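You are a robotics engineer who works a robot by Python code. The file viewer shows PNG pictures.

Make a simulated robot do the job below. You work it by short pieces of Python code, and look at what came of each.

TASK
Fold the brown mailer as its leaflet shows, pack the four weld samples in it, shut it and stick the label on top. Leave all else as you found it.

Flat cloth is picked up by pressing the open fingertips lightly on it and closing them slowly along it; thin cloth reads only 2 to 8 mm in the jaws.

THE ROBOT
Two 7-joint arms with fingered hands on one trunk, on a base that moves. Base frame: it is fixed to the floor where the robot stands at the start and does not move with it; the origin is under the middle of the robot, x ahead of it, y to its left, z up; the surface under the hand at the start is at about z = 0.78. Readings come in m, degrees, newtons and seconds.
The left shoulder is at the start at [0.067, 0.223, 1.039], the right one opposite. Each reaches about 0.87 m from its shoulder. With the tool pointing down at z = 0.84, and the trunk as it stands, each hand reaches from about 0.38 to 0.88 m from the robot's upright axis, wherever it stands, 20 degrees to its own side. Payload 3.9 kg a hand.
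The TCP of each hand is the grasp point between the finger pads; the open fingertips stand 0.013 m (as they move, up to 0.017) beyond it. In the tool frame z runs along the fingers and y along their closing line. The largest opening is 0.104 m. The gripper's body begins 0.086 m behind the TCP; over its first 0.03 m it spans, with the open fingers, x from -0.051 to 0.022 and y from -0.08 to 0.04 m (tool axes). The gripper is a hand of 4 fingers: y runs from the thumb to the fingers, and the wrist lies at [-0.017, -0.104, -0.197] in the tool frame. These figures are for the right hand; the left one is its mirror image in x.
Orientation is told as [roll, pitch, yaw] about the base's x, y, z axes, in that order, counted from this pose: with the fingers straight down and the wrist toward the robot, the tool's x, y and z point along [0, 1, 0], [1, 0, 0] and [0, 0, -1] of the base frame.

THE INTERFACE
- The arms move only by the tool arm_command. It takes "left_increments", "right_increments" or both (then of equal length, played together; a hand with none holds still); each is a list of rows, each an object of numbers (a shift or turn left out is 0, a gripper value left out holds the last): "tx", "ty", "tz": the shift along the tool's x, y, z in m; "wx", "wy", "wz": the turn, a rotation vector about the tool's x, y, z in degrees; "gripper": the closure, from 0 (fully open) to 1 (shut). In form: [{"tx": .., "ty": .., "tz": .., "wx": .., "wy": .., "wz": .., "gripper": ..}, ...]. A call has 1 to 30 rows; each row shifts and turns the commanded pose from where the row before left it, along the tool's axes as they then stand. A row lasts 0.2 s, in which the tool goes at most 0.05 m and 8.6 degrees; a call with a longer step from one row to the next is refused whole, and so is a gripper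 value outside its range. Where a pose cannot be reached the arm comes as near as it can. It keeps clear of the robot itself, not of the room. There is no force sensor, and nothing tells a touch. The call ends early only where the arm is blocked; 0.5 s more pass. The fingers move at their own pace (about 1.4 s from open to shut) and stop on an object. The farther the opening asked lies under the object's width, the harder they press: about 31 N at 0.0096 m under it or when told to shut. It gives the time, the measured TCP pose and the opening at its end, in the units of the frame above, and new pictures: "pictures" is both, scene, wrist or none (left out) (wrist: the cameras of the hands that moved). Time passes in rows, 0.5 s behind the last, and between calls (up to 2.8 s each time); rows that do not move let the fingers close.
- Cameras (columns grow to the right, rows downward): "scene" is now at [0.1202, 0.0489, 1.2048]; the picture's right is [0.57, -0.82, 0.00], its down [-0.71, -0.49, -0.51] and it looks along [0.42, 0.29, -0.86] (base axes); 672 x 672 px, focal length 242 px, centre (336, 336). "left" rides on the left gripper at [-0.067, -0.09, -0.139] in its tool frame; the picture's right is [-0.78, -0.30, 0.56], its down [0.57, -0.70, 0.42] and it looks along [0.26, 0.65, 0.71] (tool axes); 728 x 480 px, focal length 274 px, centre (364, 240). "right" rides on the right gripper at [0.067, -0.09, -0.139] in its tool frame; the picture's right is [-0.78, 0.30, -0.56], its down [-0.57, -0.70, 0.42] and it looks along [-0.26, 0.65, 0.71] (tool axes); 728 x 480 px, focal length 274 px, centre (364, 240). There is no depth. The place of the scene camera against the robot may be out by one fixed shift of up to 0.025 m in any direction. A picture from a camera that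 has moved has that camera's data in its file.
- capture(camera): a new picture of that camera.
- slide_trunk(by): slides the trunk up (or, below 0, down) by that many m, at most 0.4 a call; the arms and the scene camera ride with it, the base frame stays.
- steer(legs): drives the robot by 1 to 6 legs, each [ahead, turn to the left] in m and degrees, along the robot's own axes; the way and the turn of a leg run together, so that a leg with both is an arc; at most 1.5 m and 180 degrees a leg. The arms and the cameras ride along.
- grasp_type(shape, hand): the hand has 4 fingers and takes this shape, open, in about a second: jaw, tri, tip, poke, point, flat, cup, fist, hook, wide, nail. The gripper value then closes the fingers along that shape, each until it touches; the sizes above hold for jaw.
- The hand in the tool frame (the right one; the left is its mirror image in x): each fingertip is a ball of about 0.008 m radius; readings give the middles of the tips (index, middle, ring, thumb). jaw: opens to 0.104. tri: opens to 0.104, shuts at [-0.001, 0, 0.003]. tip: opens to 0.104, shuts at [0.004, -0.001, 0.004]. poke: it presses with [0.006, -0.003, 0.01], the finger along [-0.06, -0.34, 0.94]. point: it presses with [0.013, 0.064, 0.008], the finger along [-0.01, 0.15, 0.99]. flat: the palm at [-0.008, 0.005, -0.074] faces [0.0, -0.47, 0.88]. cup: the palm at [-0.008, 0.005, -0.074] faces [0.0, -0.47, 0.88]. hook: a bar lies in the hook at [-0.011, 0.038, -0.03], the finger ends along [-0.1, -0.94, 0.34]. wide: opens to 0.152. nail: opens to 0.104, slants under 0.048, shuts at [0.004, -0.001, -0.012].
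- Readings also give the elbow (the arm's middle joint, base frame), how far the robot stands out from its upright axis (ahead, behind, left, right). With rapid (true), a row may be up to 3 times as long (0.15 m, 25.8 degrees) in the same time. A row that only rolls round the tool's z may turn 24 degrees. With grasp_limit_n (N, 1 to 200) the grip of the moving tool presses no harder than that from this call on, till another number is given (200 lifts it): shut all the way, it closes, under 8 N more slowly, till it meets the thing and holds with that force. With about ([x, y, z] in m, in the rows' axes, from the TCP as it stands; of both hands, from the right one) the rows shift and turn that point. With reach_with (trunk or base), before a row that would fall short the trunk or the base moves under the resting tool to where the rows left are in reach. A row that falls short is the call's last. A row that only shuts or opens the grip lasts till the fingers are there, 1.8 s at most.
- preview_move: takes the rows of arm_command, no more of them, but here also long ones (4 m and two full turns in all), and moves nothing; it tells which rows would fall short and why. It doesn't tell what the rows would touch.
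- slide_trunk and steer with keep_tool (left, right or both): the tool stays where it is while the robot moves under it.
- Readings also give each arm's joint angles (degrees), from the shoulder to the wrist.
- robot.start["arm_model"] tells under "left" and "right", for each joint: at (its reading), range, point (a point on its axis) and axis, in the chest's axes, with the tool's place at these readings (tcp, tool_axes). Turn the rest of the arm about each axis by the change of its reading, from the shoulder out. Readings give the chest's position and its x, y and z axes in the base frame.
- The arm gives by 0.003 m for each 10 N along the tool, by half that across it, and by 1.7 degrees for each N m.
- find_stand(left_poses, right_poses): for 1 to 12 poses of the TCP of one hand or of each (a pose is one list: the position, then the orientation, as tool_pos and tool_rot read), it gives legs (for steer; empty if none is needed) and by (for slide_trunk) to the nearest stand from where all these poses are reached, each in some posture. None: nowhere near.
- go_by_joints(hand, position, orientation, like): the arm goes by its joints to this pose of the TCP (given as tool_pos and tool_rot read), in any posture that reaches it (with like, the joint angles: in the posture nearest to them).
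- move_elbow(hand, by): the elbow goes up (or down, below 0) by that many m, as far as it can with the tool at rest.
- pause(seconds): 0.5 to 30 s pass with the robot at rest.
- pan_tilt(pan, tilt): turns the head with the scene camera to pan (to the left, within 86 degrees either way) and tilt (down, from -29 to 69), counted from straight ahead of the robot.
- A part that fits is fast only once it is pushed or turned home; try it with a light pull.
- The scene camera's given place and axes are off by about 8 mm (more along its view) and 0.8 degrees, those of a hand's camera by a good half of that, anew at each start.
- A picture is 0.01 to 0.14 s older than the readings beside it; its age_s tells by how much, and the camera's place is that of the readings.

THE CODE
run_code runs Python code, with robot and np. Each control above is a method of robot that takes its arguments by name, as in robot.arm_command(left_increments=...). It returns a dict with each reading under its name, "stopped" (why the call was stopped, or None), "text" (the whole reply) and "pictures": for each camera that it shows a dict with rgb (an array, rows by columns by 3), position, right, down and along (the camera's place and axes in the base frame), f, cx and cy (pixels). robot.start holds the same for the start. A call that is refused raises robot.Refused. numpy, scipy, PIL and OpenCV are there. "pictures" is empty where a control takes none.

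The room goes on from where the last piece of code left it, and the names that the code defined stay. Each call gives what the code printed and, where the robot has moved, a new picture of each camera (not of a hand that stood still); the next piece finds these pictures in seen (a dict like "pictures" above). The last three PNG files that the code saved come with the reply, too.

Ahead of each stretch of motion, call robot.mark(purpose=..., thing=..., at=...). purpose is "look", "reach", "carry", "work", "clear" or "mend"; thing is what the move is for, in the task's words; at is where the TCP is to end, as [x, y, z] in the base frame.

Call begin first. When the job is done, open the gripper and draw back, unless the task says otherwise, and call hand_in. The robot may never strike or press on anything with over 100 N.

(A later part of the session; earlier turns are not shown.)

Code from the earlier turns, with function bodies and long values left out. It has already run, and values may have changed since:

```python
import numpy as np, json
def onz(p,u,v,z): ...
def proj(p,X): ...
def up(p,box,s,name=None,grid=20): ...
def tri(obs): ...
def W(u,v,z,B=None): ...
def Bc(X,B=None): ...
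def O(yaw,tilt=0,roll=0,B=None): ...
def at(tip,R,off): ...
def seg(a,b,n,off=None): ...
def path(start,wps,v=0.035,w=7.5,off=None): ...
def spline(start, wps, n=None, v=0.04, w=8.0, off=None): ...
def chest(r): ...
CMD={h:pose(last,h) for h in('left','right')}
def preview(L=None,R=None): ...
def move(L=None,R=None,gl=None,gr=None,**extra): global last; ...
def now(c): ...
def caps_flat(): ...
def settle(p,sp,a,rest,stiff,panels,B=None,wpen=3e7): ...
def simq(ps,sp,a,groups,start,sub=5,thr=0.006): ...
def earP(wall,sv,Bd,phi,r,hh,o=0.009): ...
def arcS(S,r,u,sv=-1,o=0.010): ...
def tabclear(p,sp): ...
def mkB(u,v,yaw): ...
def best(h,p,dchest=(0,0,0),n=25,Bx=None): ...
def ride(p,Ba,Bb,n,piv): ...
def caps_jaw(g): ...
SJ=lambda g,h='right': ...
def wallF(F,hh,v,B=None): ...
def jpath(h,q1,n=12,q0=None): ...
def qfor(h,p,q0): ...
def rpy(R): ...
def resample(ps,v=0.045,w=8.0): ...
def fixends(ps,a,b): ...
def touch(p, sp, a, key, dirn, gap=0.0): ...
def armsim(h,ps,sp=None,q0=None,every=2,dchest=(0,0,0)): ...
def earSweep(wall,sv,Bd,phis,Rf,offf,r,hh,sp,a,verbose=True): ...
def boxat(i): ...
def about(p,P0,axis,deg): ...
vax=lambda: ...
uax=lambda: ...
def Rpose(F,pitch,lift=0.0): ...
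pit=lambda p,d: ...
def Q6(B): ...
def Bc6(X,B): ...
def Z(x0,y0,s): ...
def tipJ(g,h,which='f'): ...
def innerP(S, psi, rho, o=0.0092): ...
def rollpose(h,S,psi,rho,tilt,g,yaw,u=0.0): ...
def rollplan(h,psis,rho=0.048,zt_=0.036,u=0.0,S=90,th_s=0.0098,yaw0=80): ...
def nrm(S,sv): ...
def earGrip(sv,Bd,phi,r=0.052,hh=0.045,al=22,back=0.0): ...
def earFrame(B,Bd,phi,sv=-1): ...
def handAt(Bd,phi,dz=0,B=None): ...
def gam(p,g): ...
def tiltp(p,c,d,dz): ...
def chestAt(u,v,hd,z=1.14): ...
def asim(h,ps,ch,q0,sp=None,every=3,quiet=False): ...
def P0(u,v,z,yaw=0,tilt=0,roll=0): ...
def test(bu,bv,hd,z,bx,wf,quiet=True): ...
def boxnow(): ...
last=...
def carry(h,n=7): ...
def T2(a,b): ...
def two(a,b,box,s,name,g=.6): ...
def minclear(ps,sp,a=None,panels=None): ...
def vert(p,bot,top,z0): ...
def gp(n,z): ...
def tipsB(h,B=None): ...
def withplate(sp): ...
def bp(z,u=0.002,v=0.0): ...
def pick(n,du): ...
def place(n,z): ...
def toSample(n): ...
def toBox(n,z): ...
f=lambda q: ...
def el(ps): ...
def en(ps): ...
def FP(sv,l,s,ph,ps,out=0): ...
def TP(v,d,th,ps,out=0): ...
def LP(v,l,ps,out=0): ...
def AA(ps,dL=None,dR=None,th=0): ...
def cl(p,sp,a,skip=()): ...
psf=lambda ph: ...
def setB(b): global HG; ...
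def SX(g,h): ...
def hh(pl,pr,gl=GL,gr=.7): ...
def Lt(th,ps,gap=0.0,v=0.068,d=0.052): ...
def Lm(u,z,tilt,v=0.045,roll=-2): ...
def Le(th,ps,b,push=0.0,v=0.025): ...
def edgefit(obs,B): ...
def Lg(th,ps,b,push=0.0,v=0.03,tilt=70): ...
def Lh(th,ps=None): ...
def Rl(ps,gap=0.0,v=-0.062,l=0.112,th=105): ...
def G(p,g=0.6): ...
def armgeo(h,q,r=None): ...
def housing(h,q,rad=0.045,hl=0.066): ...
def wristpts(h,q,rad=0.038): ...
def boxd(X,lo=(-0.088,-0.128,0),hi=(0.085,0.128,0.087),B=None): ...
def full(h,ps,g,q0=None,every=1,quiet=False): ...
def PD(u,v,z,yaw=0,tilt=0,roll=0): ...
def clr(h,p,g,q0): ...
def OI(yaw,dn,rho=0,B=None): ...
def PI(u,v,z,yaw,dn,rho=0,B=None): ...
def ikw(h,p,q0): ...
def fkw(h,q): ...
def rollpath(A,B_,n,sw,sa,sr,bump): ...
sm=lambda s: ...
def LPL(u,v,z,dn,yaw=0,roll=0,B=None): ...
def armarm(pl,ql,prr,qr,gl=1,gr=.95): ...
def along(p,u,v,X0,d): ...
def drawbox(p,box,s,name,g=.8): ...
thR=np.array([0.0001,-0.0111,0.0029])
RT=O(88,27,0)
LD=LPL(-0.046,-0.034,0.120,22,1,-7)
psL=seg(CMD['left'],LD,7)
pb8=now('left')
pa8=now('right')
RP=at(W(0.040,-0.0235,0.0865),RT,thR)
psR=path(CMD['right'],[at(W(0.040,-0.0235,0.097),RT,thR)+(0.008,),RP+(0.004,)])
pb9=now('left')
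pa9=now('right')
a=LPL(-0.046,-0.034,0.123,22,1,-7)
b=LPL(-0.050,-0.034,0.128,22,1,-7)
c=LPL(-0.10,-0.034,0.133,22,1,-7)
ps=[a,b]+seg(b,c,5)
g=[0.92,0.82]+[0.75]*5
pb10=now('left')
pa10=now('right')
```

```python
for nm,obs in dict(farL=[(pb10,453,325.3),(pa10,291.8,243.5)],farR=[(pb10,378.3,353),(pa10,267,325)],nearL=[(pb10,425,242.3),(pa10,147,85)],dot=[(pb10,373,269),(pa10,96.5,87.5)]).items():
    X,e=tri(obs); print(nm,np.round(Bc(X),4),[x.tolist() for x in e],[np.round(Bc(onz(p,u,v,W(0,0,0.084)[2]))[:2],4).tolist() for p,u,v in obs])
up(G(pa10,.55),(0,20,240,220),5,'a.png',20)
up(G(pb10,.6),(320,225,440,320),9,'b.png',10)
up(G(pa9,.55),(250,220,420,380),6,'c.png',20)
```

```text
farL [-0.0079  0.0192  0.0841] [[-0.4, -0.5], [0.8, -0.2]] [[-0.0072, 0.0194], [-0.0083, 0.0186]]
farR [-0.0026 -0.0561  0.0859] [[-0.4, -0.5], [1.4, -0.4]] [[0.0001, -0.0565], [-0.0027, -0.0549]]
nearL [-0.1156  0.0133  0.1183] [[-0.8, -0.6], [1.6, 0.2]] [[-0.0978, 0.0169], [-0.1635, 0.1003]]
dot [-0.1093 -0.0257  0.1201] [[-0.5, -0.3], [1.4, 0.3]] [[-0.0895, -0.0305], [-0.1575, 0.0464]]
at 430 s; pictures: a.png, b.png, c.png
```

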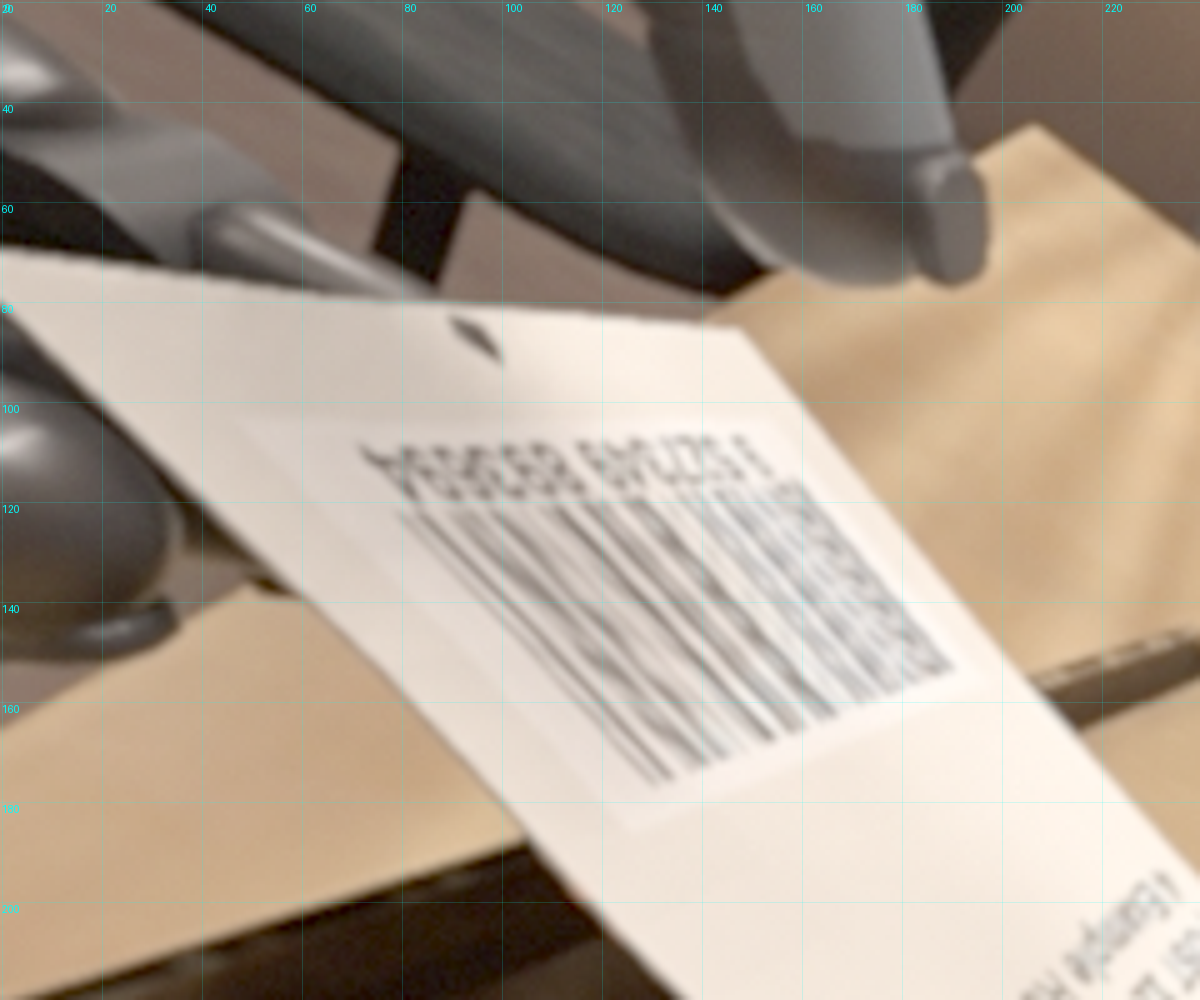

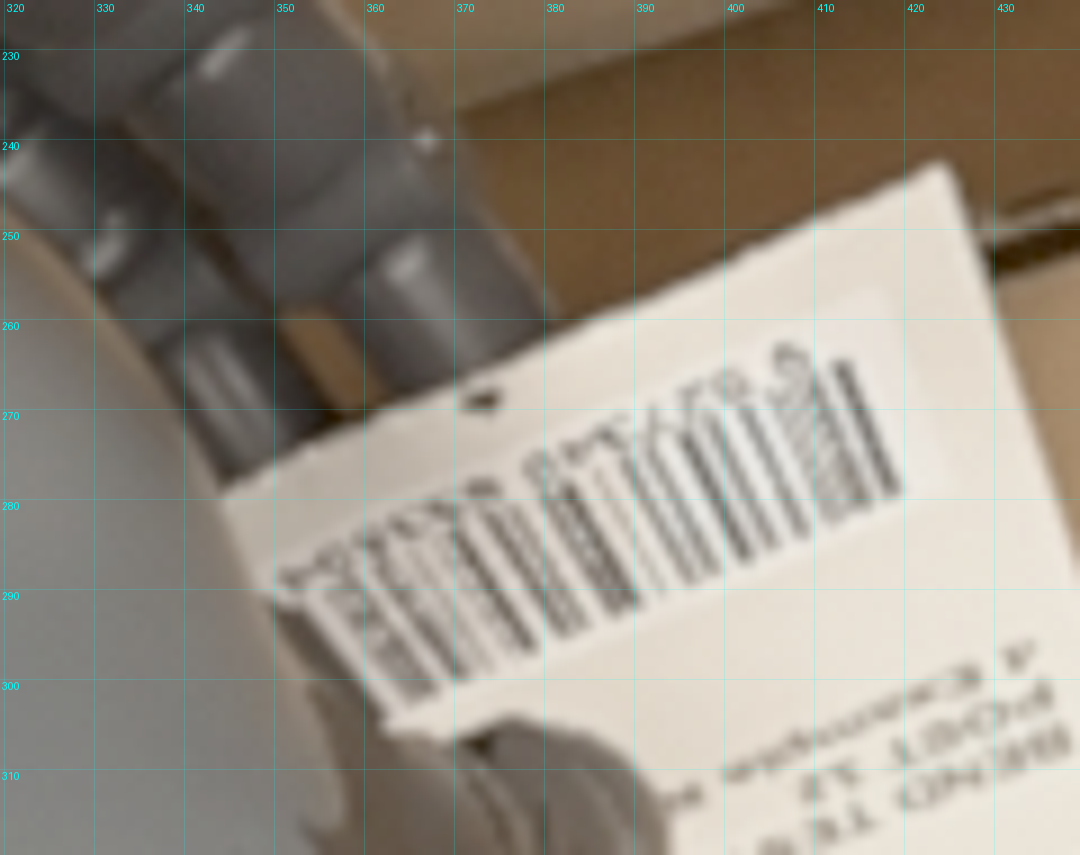

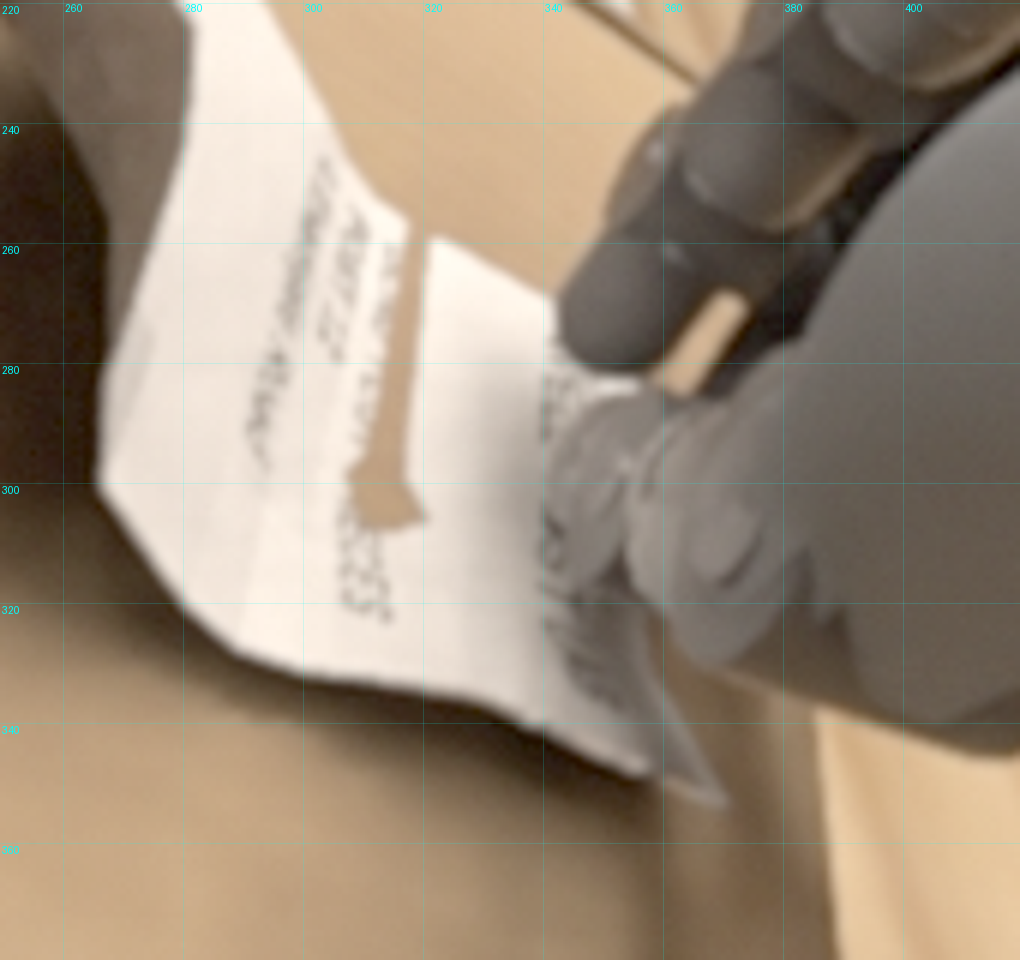

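```python
RH2=at(W(0.036,-0.024,0.113),RT,thR)
psR=seg(CMD['right'],RH2,3)
e_=LPL(-0.042,-0.032,0.130,22,0,-7)
psL=[CMD['left']]+seg(CMD['left'],e_,7)
full('left',psL,0.75,every=3)
robot.mark(purpose='mend',thing='label',at=e_[0].tolist())
r=move(psL,psR,0.75,1.0)
pb11=now('left'); pa11=now('right')
drawbox(pb11,(280,150,540,420),4,'l.png'); drawbox(pa11,(100,130,400,420),4,'r.png')
```

```text
0 q[79, 10, -82, 93, 57, -97, -61] e0.000 mg18 arm: box 221 leaf 288 tab 257 | hand: box 21 ring leaf 311 idx disp 414 tab 101
3 q[79, 10, -82, 89, 57, -94, -64] e0.000 mg21 arm: box 211 leaf 282 tab 254 | hand: box 12 ring leaf 306 idx disp 396 tab 99
6 q[80, 10, -82, 85, 58, -92, -68] e0.000 mg23 arm: box 202 leaf 277 tab 252 | hand: box 11 ring leaf 302 idx disp 378 tab 98
7 q[80, 9, -82, 83, 58, -91, -70] e0.000 mg24 arm: box 198 leaf 275 tab 251 | hand: box 11 ring leaf 301 idx disp 372 tab 98
t 432.1 stopped None
  >> left joints allow a turn about the tool's z of: [30.0, -180.0]
  >> right joints allow a turn about the tool's z of: [40.0, -30.0]
left err mm [-1.  -0.2 -0.9] deg 0.3 w 0.0273 q [ 80.  10. -82.  84.  58. -92. -69.]
   tips(box mm) [[-53, -25, 108], [-47, -45, 109], [-42, -63, 109], [-31, -29, 146]] tool [[-9.6, 22.0, 4.2], [11.4, 20.8, 3.4], [30.7, 20.9, 1.6], [0.0, -21.1, 2.8]]
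right err mm [0.8 2.6 0.1] deg 0.2 w 0.0001 q [ 55.  42. -44.  63. 126. -69. -78.]
   tips(box mm) [[31, -6, 120], [49, -9, 118], [67, -10, 123], [37, -16, 116]] tool [[6.7, 5.2, 4.0], [-11.5, 3.2, 4.1], [-30.1, 4.2, -0.6], [-0.2, -4.4, 2.6]]
at 432 s; pictures: scene, right, left, l.png, r.png
```

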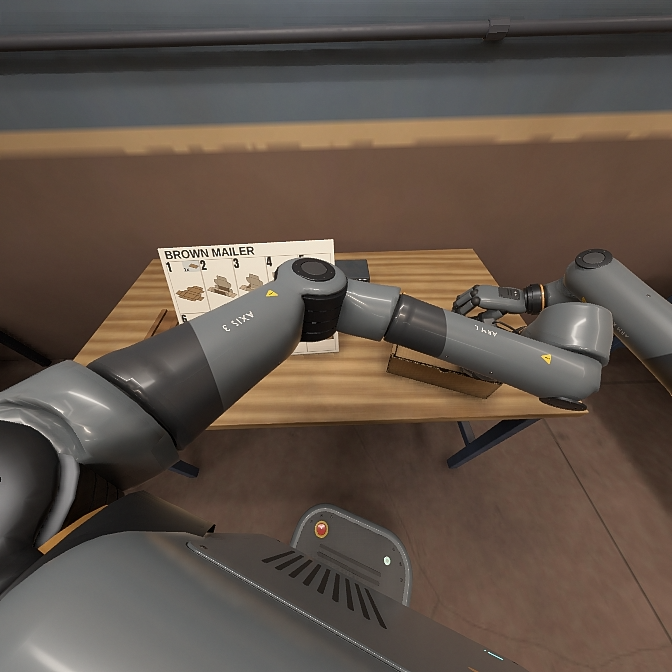

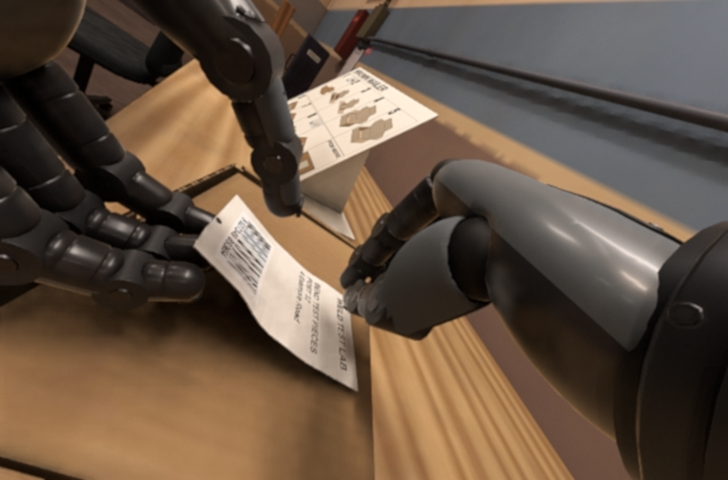

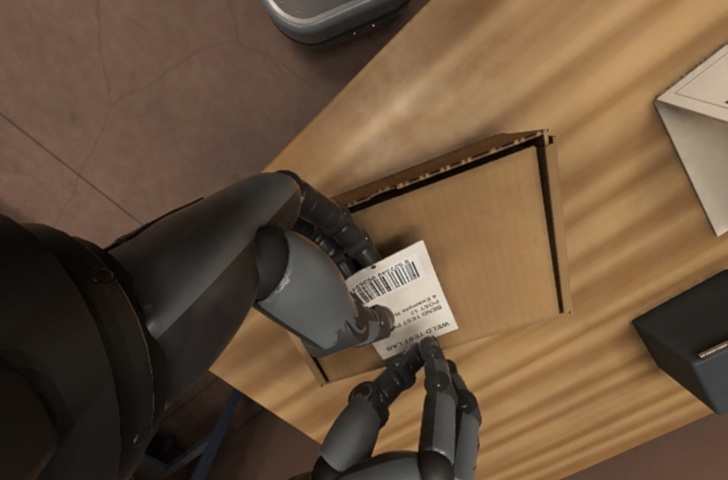

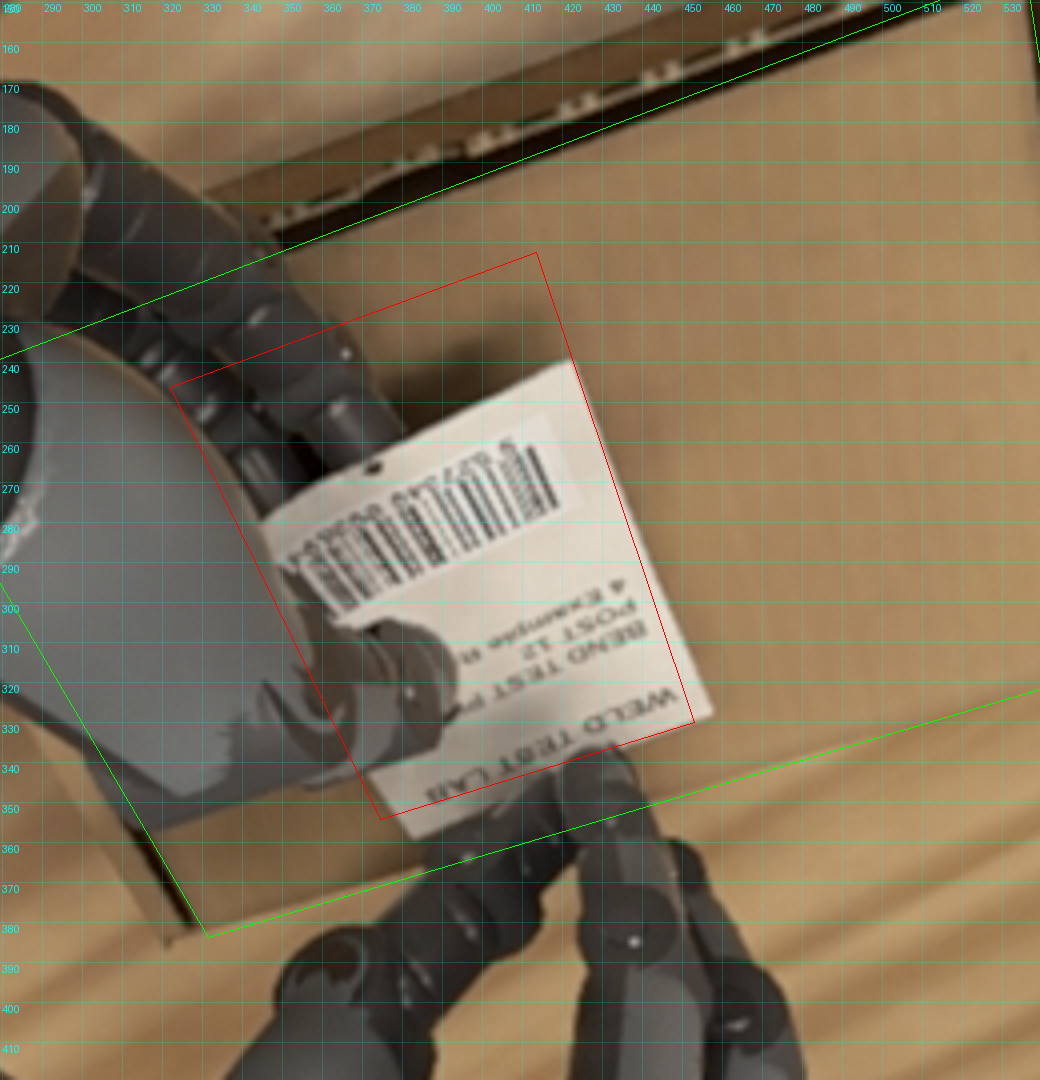

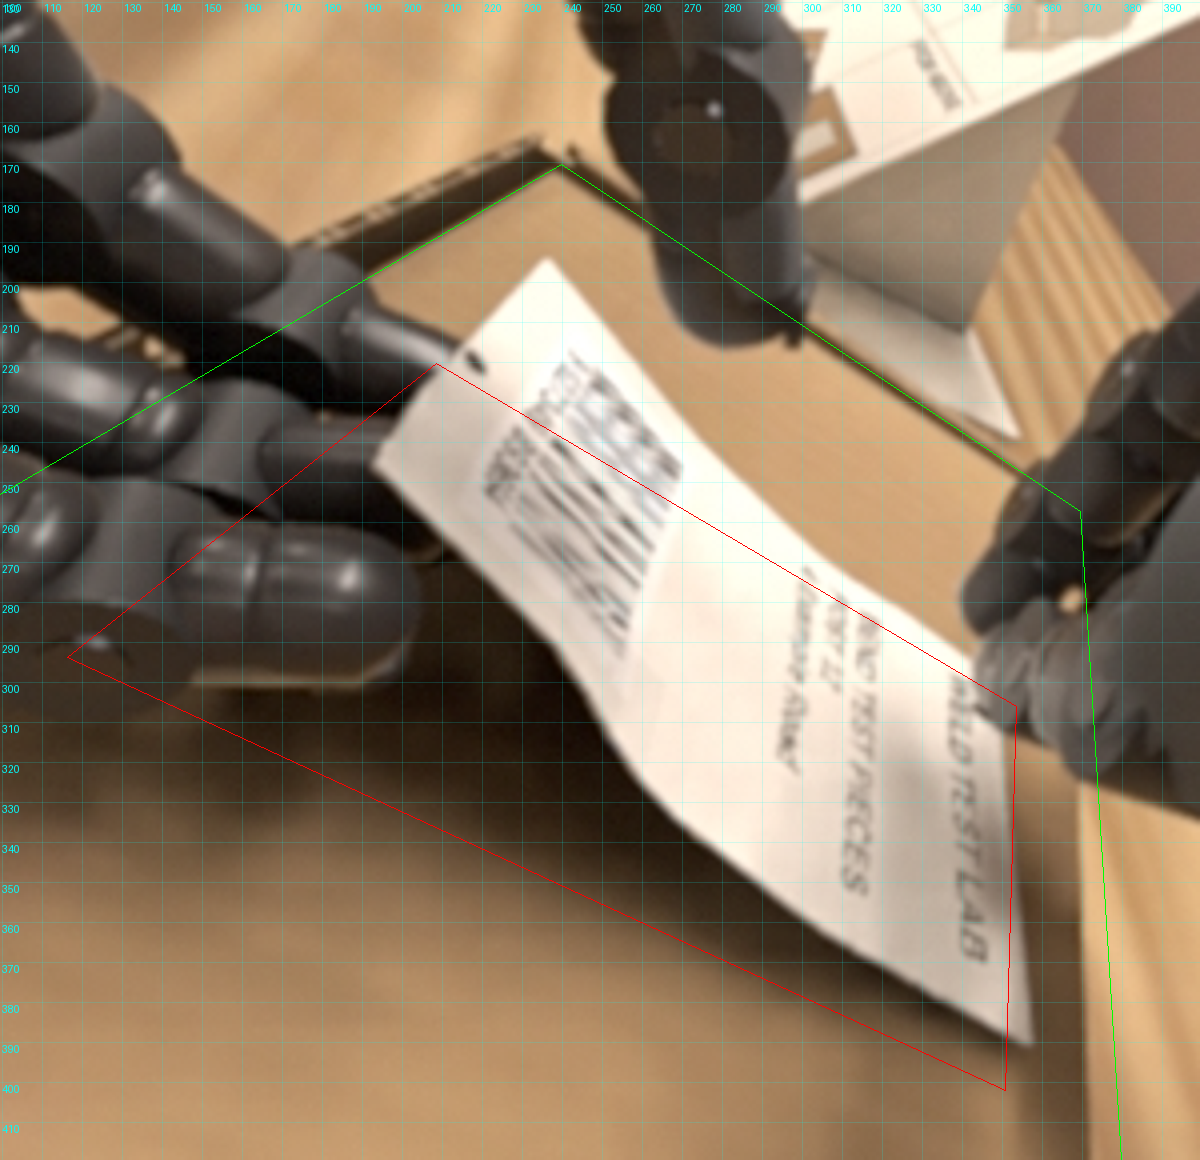

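```python
for nm,obs in dict(farL=[(pb11,458,328),(pa11,349.5,301)],farR=[(pb11,383,359.5),(pa11,357.5,391.5)],nearL=[(pb11,422.3,239),(pa11,236,193)]).items():
    X,e=tri(obs); print(nm,np.round(Bc(X),4),[x.tolist() for x in e])
th1=np.array([-0.0002,-0.0055,0.0026]); RT2=O(88,23,0)
print(armarm(CMD['left'],last['left_joint angles'],at(W(0.032,-0.022,0.093),RT2,th1),last['right_joint angles'],.75,1))
A1=at(W(0.032,-0.024,0.098),RT2,th1); A2=at(W(0.032,-0.024,0.078),RT2,th1)
psR=seg(CMD['right'],A1,2)+seg(A1,A2,4)+[A2]*2
robot.mark(purpose='work',thing='label (press it on)',at=A2[0].tolist())
r=move(None,psR,None,1.0)
pb12=now('left'); pa12=now('right')
drawbox(pb12,(280,150,540,420),4,'l.png'); drawbox(pa12,(130,110,430,380),4,'r.png')
```

```text
farL [0.0524 0.0211 0.0844] [[-0.8, -1.5], [1.7, -0.3]]
farR [ 0.0588 -0.0543  0.0877] [[-0.7, -1.6], [2.7, -0.5]]
nearL [-0.0578  0.0134  0.1125] [[-1.6, -1.8], [2.9, 0.2]]
((33, 'th', 'palm'), 51, 108, 47, np.float64(0.0), np.float64(0.0))
t 433.9 stopped None
  >> right joints allow a turn about the tool's z of: [40.0, -20.0]
left err mm [-2.6 -1.2  0. ] deg 0.3 w 0.0265 q [ 80.  10. -82.  84.  57. -92. -70.]
   tips(box mm) [[-54, -25, 109], [-48, -46, 110], [-44, -64, 110], [-32, -30, 147]] tool [[-9.6, 22.0, 4.2], [11.4, 20.8, 3.4], [30.7, 20.9, 1.6], [0.0, -21.1, 2.8]]
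right err mm [ 2.4 -1.6 12.3] deg 0.5 w 0.0001 q [ 56.  42. -48.  63. 125. -68. -78.]
   tips(box mm) [[28, -14, 94], [46, -16, 93], [64, -19, 97], [34, -23, 94]] tool [[6.6, 6.7, 3.6], [-11.7, 4.9, 4.4], [-30.1, 4.2, -0.6], [-0.2, -1.2, 0.1]]
at 434 s; pictures: scene, right, l.png, r.png
```

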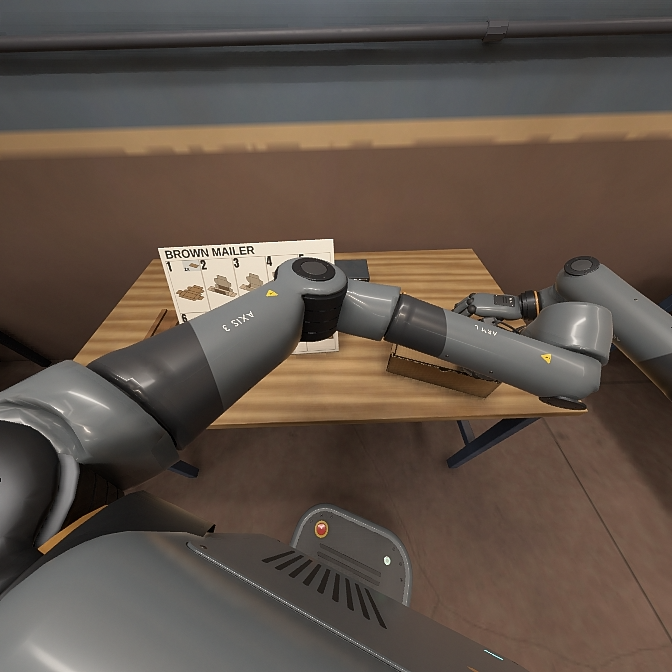

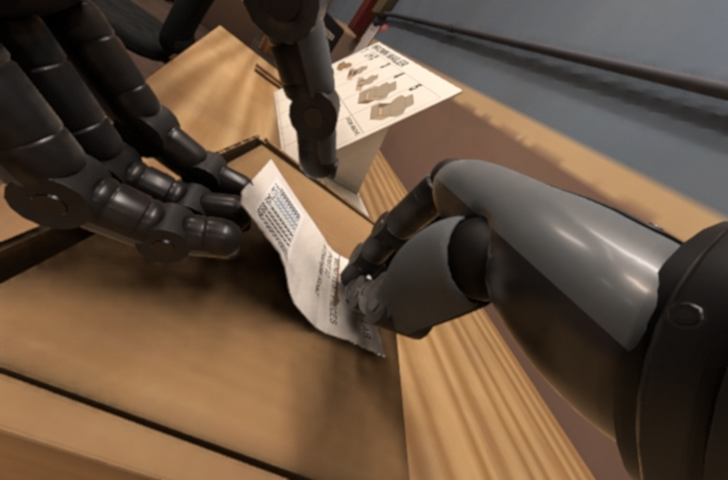

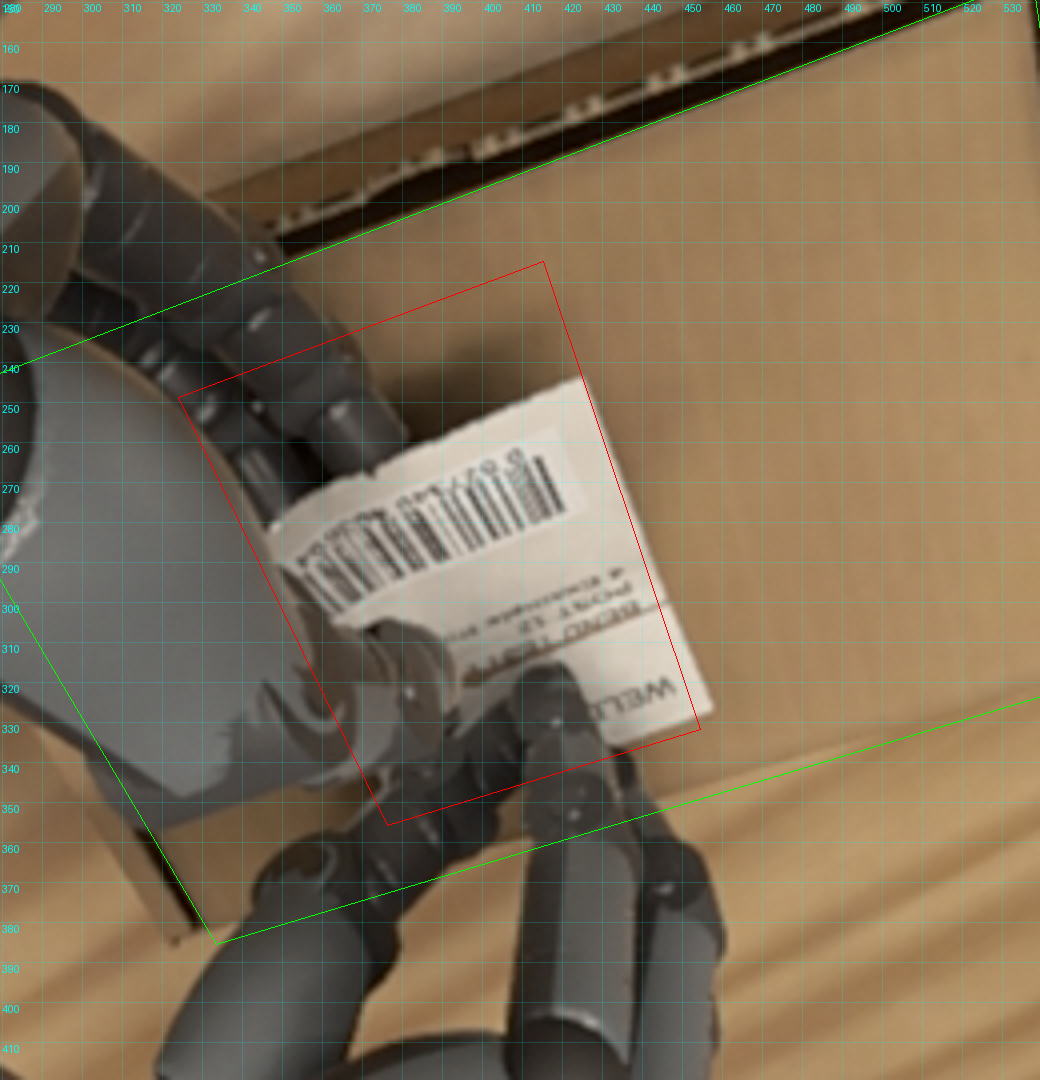

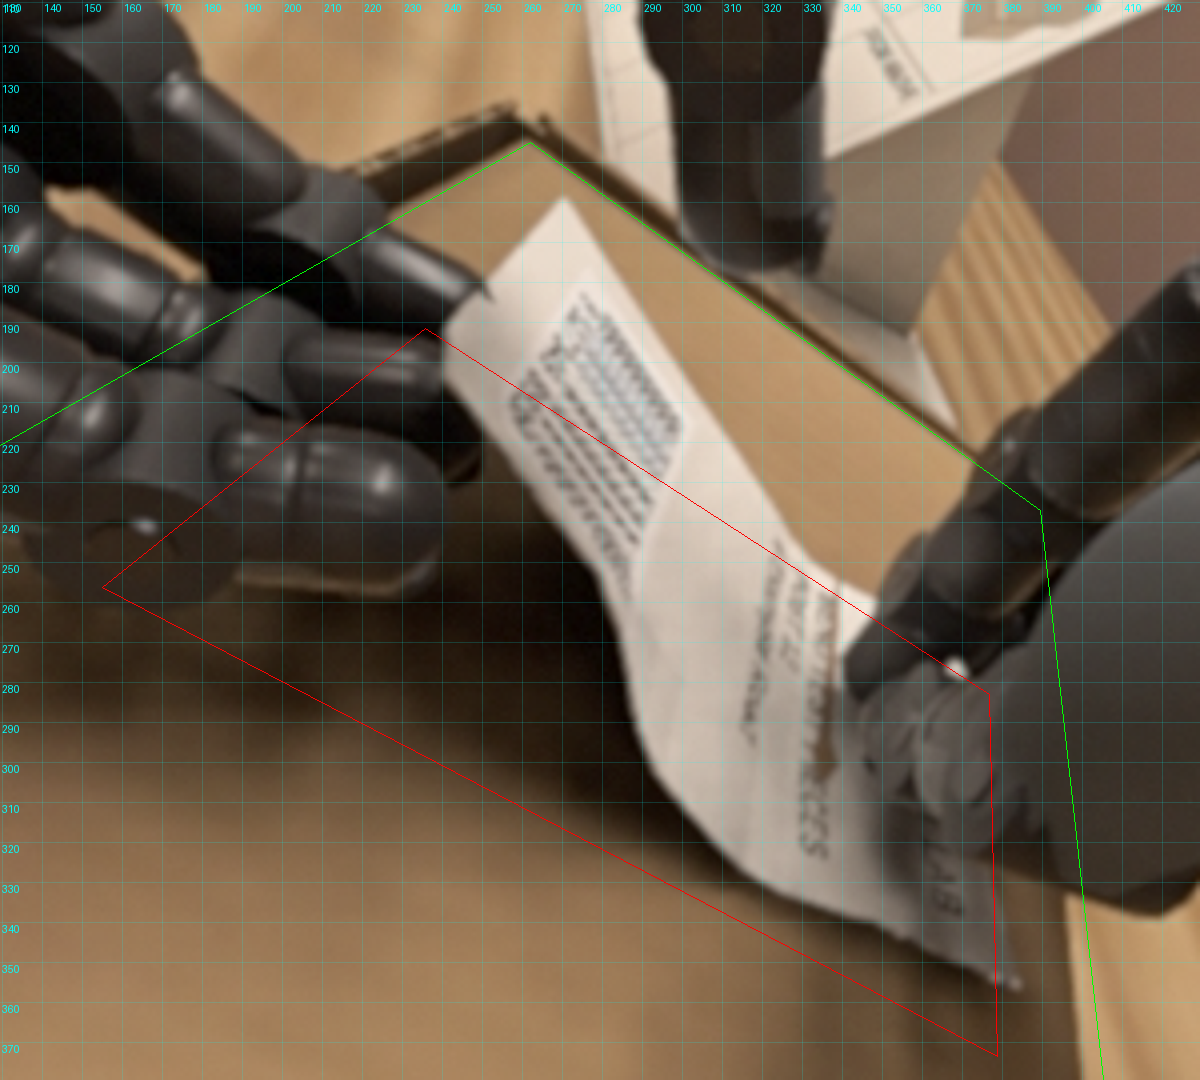

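```python
c=LPL(-0.060,-0.032,0.127,22,0,-7)
ps=seg(CMD['left'],c,5)
robot.mark(purpose='clear',thing='label',at=c[0].tolist())
r=move(ps,None,0.75)
pb13=now('left'); pa13=now('right')
drawbox(pb13,(280,170,540,440),4,'l.png'); drawbox(pa13,(130,110,430,380),4,'r.png')
```

```text
t 436.1 stopped None
  >> left joints allow a turn about the tool's z of: [30.0, -180.0]
left err mm [-2.2 -1.  -1.4] deg 0.3 w 0.0266 q [ 79.  10. -82.  87.  57. -93. -67.]
   tips(box mm) [[-72, -26, 105], [-66, -45, 105], [-61, -64, 105], [-50, -30, 143]] tool [[-8.5, 21.6, 3.6], [11.4, 20.8, 3.4], [30.7, 20.9, 1.6], [0.0, -21.1, 2.8]]
right err mm [ 2.2 -1.4 12.3] deg 0.6 w 0.0001 q [ 56.  42. -48.  63. 125. -68. -78.]
   tips(box mm) [[28, -14, 94], [46, -15, 93], [64, -19, 97], [34, -22, 94]] tool [[6.6, 6.7, 3.6], [-11.7, 4.9, 4.4], [-30.1, 4.2, -0.6], [-0.2, -1.2, 0.1]]
at 436 s; pictures: scene, left, l.png, r.png
```

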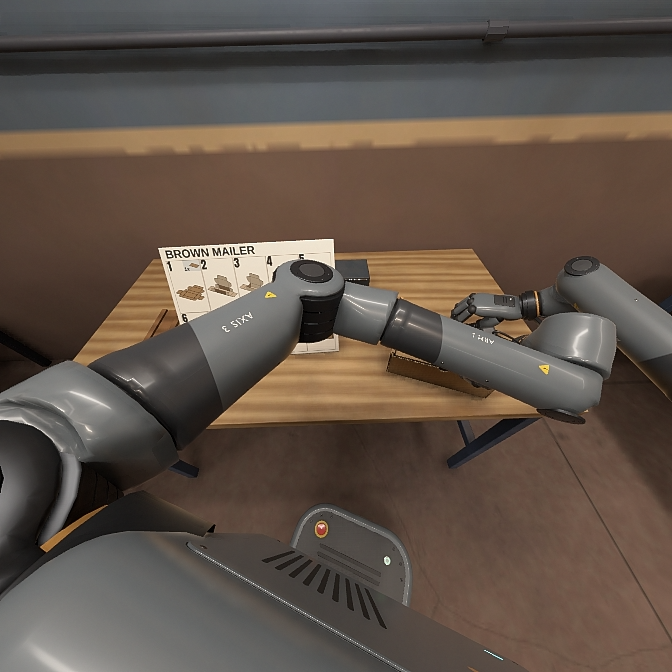

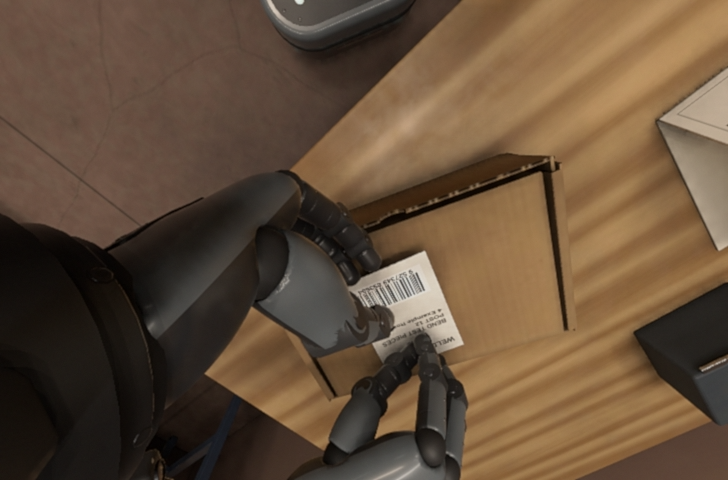

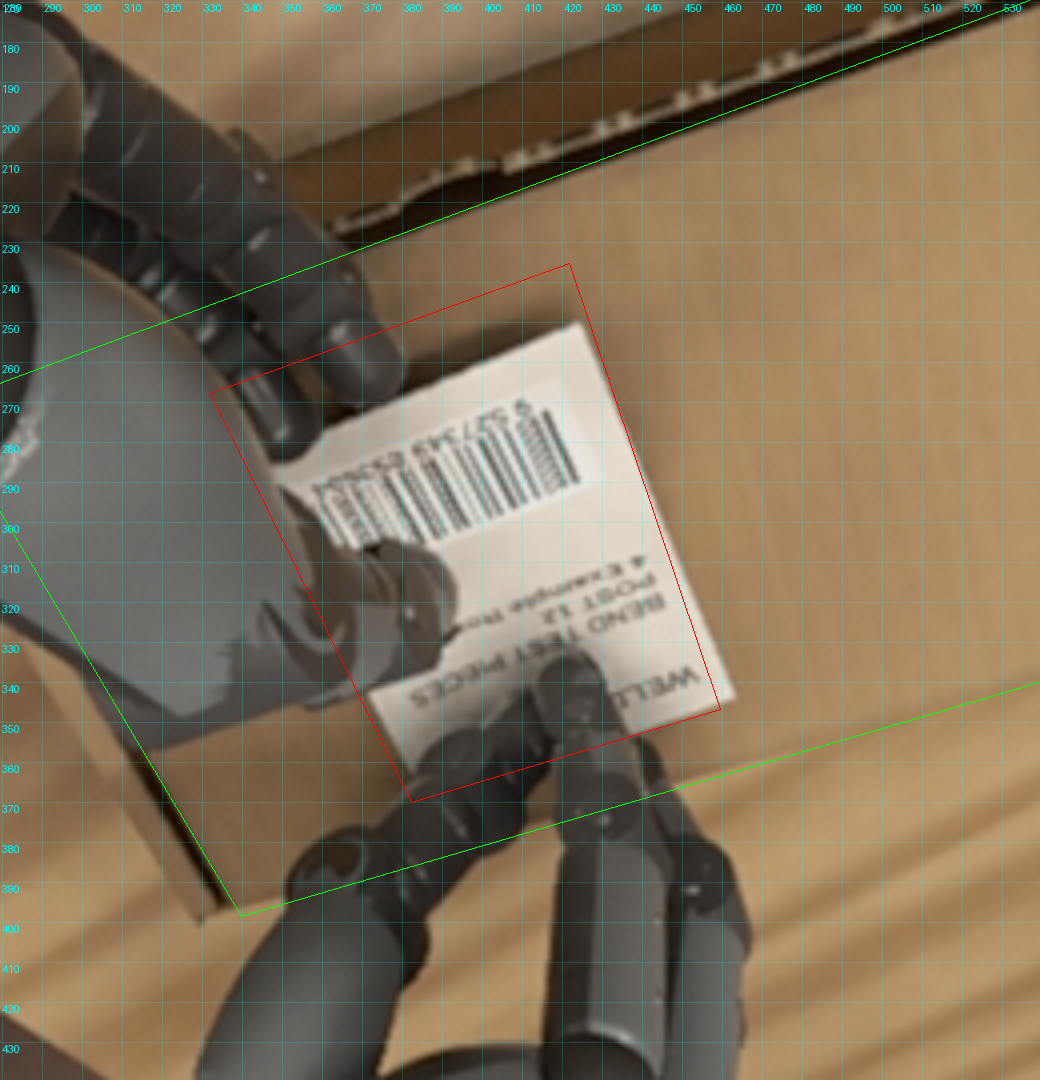

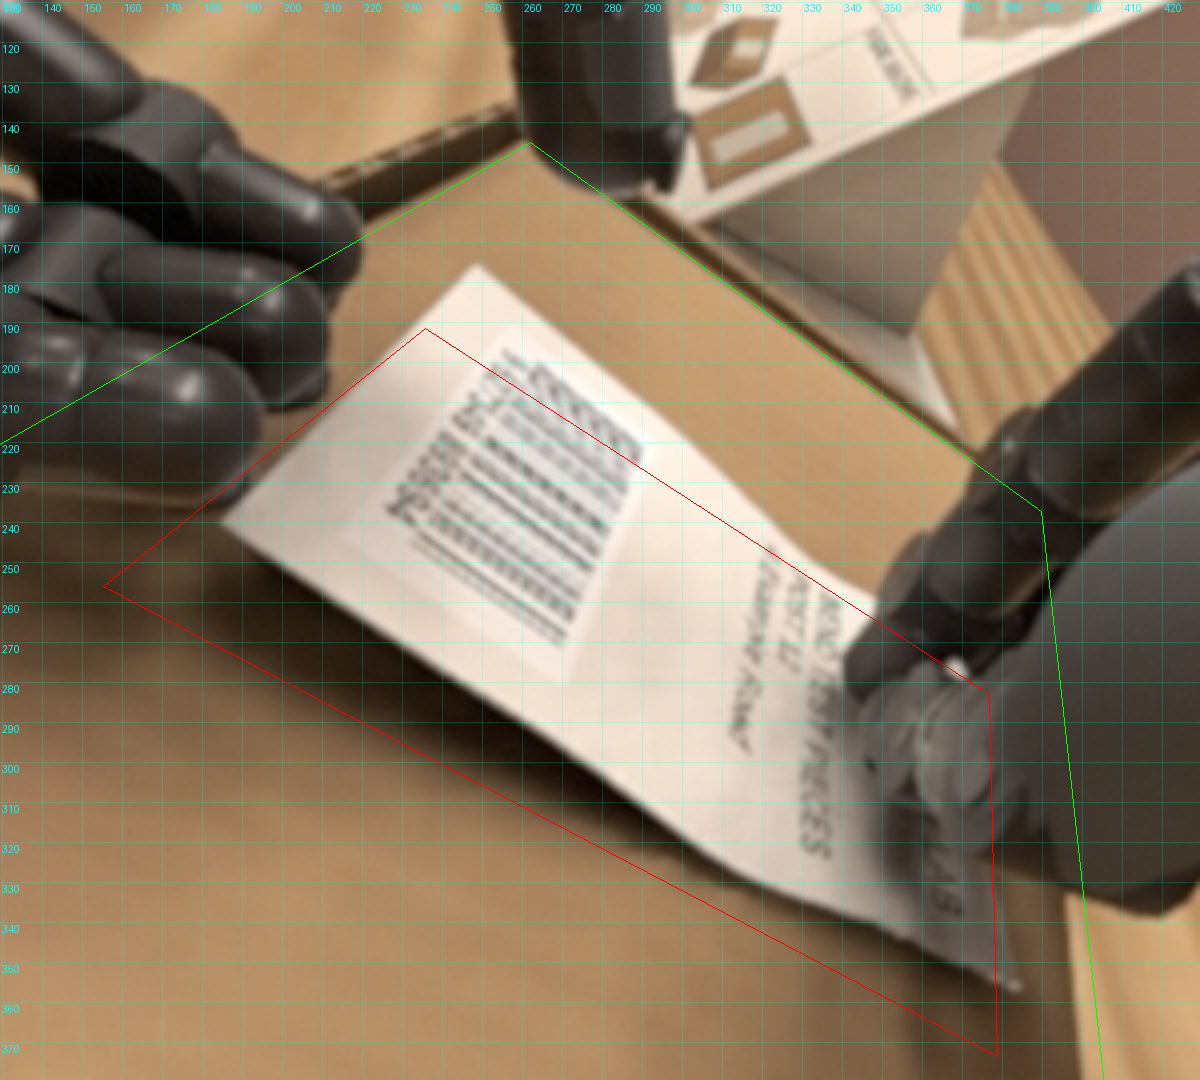

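```python
cp,cR=chest(last)
LF=LPL(-0.15,0.15,0.185,16,-14,-4)
Lr=spline(CMD['left'],[LPL(-0.105,-0.02,0.15,21,-2,-7),LF],v=0.025,w=4)
gL=[0.75,0.72]+list(np.linspace(.7,0,len(Lr)-2))
print(len(Lr)); qL=full('left',Lr,gL,every=2)
def dab(u,v,R_,off,z0=0.093,depth=0.016,lift=0.016,hold=1):
    top=at(W(u,v,z0+lift),R_,off); t=at(W(u,v,z0+0.002),R_,off); b=at(W(u,v,z0-depth),R_,off)
    return top,t,b
RT3=O(86,16,0)
up1=at(W(0.030,-0.023,0.106),RT2,th1)
top,t,b=dab(-0.006,-0.025,RT3,th1,z0=0.092,lift=0.02)
Rr=seg(CMD['right'],up1,3)+seg(up1,top,3)+seg(top,t,2)+seg(t,b,3)+[b]*2
print(len(Rr)); full('right',Rr,1.0,every=3)
ql=last['left_joint angles']; qr=last['right_joint angles']
for i in range(0,len(Rr),2): print(i,armarm(Lr[min(i,len(Lr)-1)],ql,Rr[i],qr,gL[min(i,len(Lr)-1)],1))
preview(Lr,Rr)
```

```text
10
0 q[79, 12, -81, 93, 57, -95, -65] e0.000 mg20 arm: box 219 leaf 281 tab 259 | hand: box 18 ring leaf 304 idx disp 399 tab 105
2 q[79, 18, -81, 106, 56, -99, -62] e0.000 mg16 arm: box 247 leaf 280 tab 276 | hand: box 48 mid leaf 294 idx disp 413 tab 123
4 q[77, 27, -81, 120, 54, -101, -62] e0.000 mg14 arm: box 266 leaf 272 tab 284 | hand: box 64 mid leaf 264 idx disp 406 tab 129
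6 q[75, 37, -82, 131, 51, -100, -64] e0.000 mg13 arm: box 284 leaf 267 tab 288 | hand: box 74 mid leaf 231 idx disp 398 tab 129
8 q[73, 48, -83, 140, 48, -98, -67] e0.000 mg4 arm: box 292 leaf 265 tab 287 | hand: box 80 mid leaf 199 idx disp 391 tab 124
9 q[70, 53, -83, 144, 45, -97, -70] e0.000 mg0 arm: box 295 leaf 265 tab 285 | hand: box 83 mid leaf 185 idx disp 388 tab 120
13
0 q[56, 42, -48, 63, 124, -67, -78] e0.000 mg40 arm: box 107 leaf 433 tab 181 | hand: box -9 th leaf 278 idx2 disp 289 tab 78
3 q[55, 47, -50, 73, 123, -64, -71] e0.000 mg41 arm: box 131 leaf 431 tab 208 | hand: box 11 th leaf 278 idx2 disp 299 tab 98
6 q[54, 52, -53, 84, 119, -59, -64] e0.000 mg45 arm: box 135 leaf 421 tab 215 | hand: box 7 th leaf 274 idx2 disp 310 tab 94
9 q[53, 51, -53, 82, 119, -58, -66] e0.000 mg45 arm: box 115 leaf 416 tab 194 | hand: box -14 th leaf 270 idx2 disp 306 tab 73
12 q[53, 50, -54, 81, 119, -58, -67] e0.000 mg45 arm: box 110 leaf 414 tab 188 | hand: box -20 th leaf 269 idx2 disp 305 tab 67
0 ((68, 'th', 'palm'), 69, 139, 69, np.float64(0.0), np.float64(0.0))
2 ((99, 'th', 'palm'), 110, 175, 114, np.float64(0.0), np.float64(0.0))
4 ((101, 'th', 'palm'), 155, 190, 159, np.float64(0.0), np.float64(0.0))
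6 ((127, 'th', 'palm'), 200, 222, 204, np.float64(0.0), np.float64(0.0))
8 ((158, 'ring', 'idx2'), 251, 272, 241, np.float64(0.0), np.float64(0.0))
10 ((175, 'ring', 'idx2'), 276, 298, 260, np.float64(0.0), np.float64(0.0))
12 ((175, 'ring', 'idx2'), 276, 298, 260, np.float64(0.0), np.float64(0.0))
rows 13 every row is in reach
left fingertips at the last pose, as now bent (base frame): [[0.199, 0.443, 0.946], [0.198, 0.423, 0.945], [0.194, 0.403, 0.945], [0.213, 0.431, 0.984]]
right fingertips at the last pose, as now bent (base frame): [[0.322, 0.254, 0.859], [0.339, 0.248, 0.858], [0.358, 0.243, 0.862], [0.327, 0.244, 0.86]]
at 436 s; pictures: scene
```

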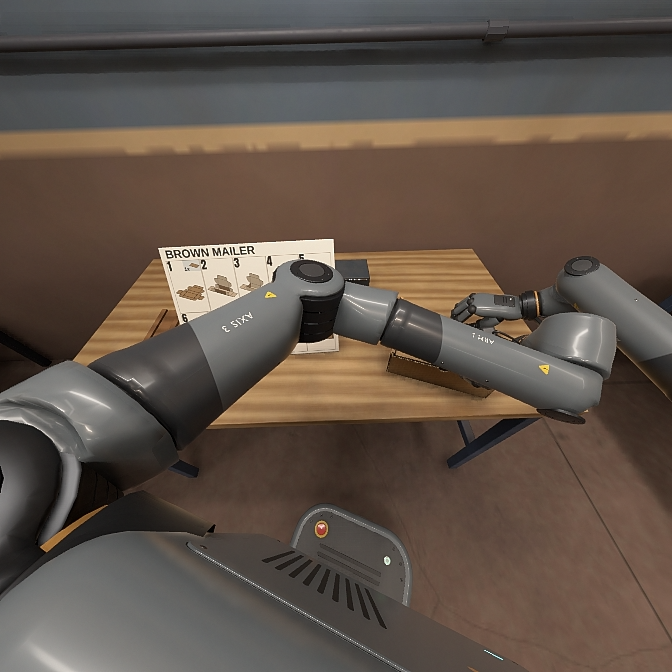

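```python
LF=LPL(-0.105,0.15,0.185,8,-14,-4)
Lr=spline(CMD['left'],[LPL(-0.095,-0.018,0.15,20,-2,-7),LF],v=0.025,w=4)
gL=[0.75,0.72]+list(np.linspace(.7,0,len(Lr)-2))
print(len(Lr)); qL=full('left',Lr,gL,every=2)
for i in range(0,len(Rr),3): print(i,armarm(Lr[min(i,len(Lr)-1)],ql,Rr[i],qr,gL[min(i,len(Lr)-1)],1))
robot.mark(purpose='work',thing='label (press it on; the left hand draws back)',at=b[0].tolist())
r=move(Lr,Rr[:6],gL,1.0)
pb14=now('left'); pa14=now('right')
cx,cy=proj(pb14,W(0,-0.02,0.085)); print(cx,cy)
drawbox(pb14,(int(cx)-110,int(cy)-100,int(cx)+110,int(cy)+100),5,'l.png'); drawbox(pa14,(180,170,480,440),4,'r.png')
```

```text
9
0 q[79, 12, -82, 93, 56, -95, -64] e0.000 mg20 arm: box 220 leaf 280 tab 259 | hand: box 20 ring leaf 302 idx disp 398 tab 107
2 q[79, 21, -82, 108, 53, -98, -63] e0.000 mg17 arm: box 248 leaf 271 tab 270 | hand: box 45 ring leaf 279 idx disp 396 tab 127
4 q[77, 32, -84, 121, 48, -97, -64] e0.000 mg18 arm: box 262 leaf 261 tab 271 | hand: box 50 mid leaf 238 idx disp 379 tab 130
6 q[76, 43, -86, 131, 42, -95, -66] e0.000 mg13 arm: box 268 leaf 255 tab 267 | hand: box 47 mid leaf 195 idx disp 360 tab 126
8 q[73, 55, -89, 139, 35, -90, -69] e0.000 mg5 arm: box 269 leaf 254 tab 259 | hand: box 41 mid leaf 152 idx disp 342 tab 117
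0 ((67, 'th', 'palm'), 71, 141, 72, np.float64(0.0), np.float64(0.0))
3 ((88, 'th', 'palm'), 146, 185, 150, np.float64(0.0), np.float64(0.0))
6 ((101, 'ring', 'idx2'), 214, 228, 210, np.float64(0.0), np.float64(0.0))
9 ((133, 'ring', 'idx2'), 267, 277, 252, np.float64(0.0), np.float64(0.0))
12 ((134, 'ring', 'idx2'), 268, 280, 251, np.float64(0.0), np.float64(0.0))
t 439.0 stopped None
  >> left joints allow a turn about the tool's z of: [110.0, -130.0]
  >> right joints allow a turn about the tool's z of: [30.0, -130.0]
left err mm [-1.3  0.6 -0.6] deg 0.3 w 0.0934 q [ 74.  55. -90. 140.  35. -91. -68.]
   tips(box mm) [[-120, 163, 128], [-117, 139, 125], [-118, 115, 126], [-90, 151, 242]] tool [[-12.1, 58.2, 1.8], [11.3, 60.6, 4.2], [35.1, 59.5, 1.1], [0.1, -60.1, 0.7]]
right err mm [ 1.6  0.2 -0.9] deg 0.2 w 0.0001 q [ 55.  54. -53.  85. 120. -59. -63.]
   tips(box mm) [[-11, -13, 113], [7, -17, 112], [26, -19, 117], [-4, -23, 114]] tool [[6.9, 5.6, 4.0], [-10.9, 2.7, 3.7], [-30.1, 4.2, -0.6], [-0.6, -2.9, 0.1]]
294.86313500706217 343.89408209687326
at 440 s; pictures: scene, right, left, l.png, r.png
```

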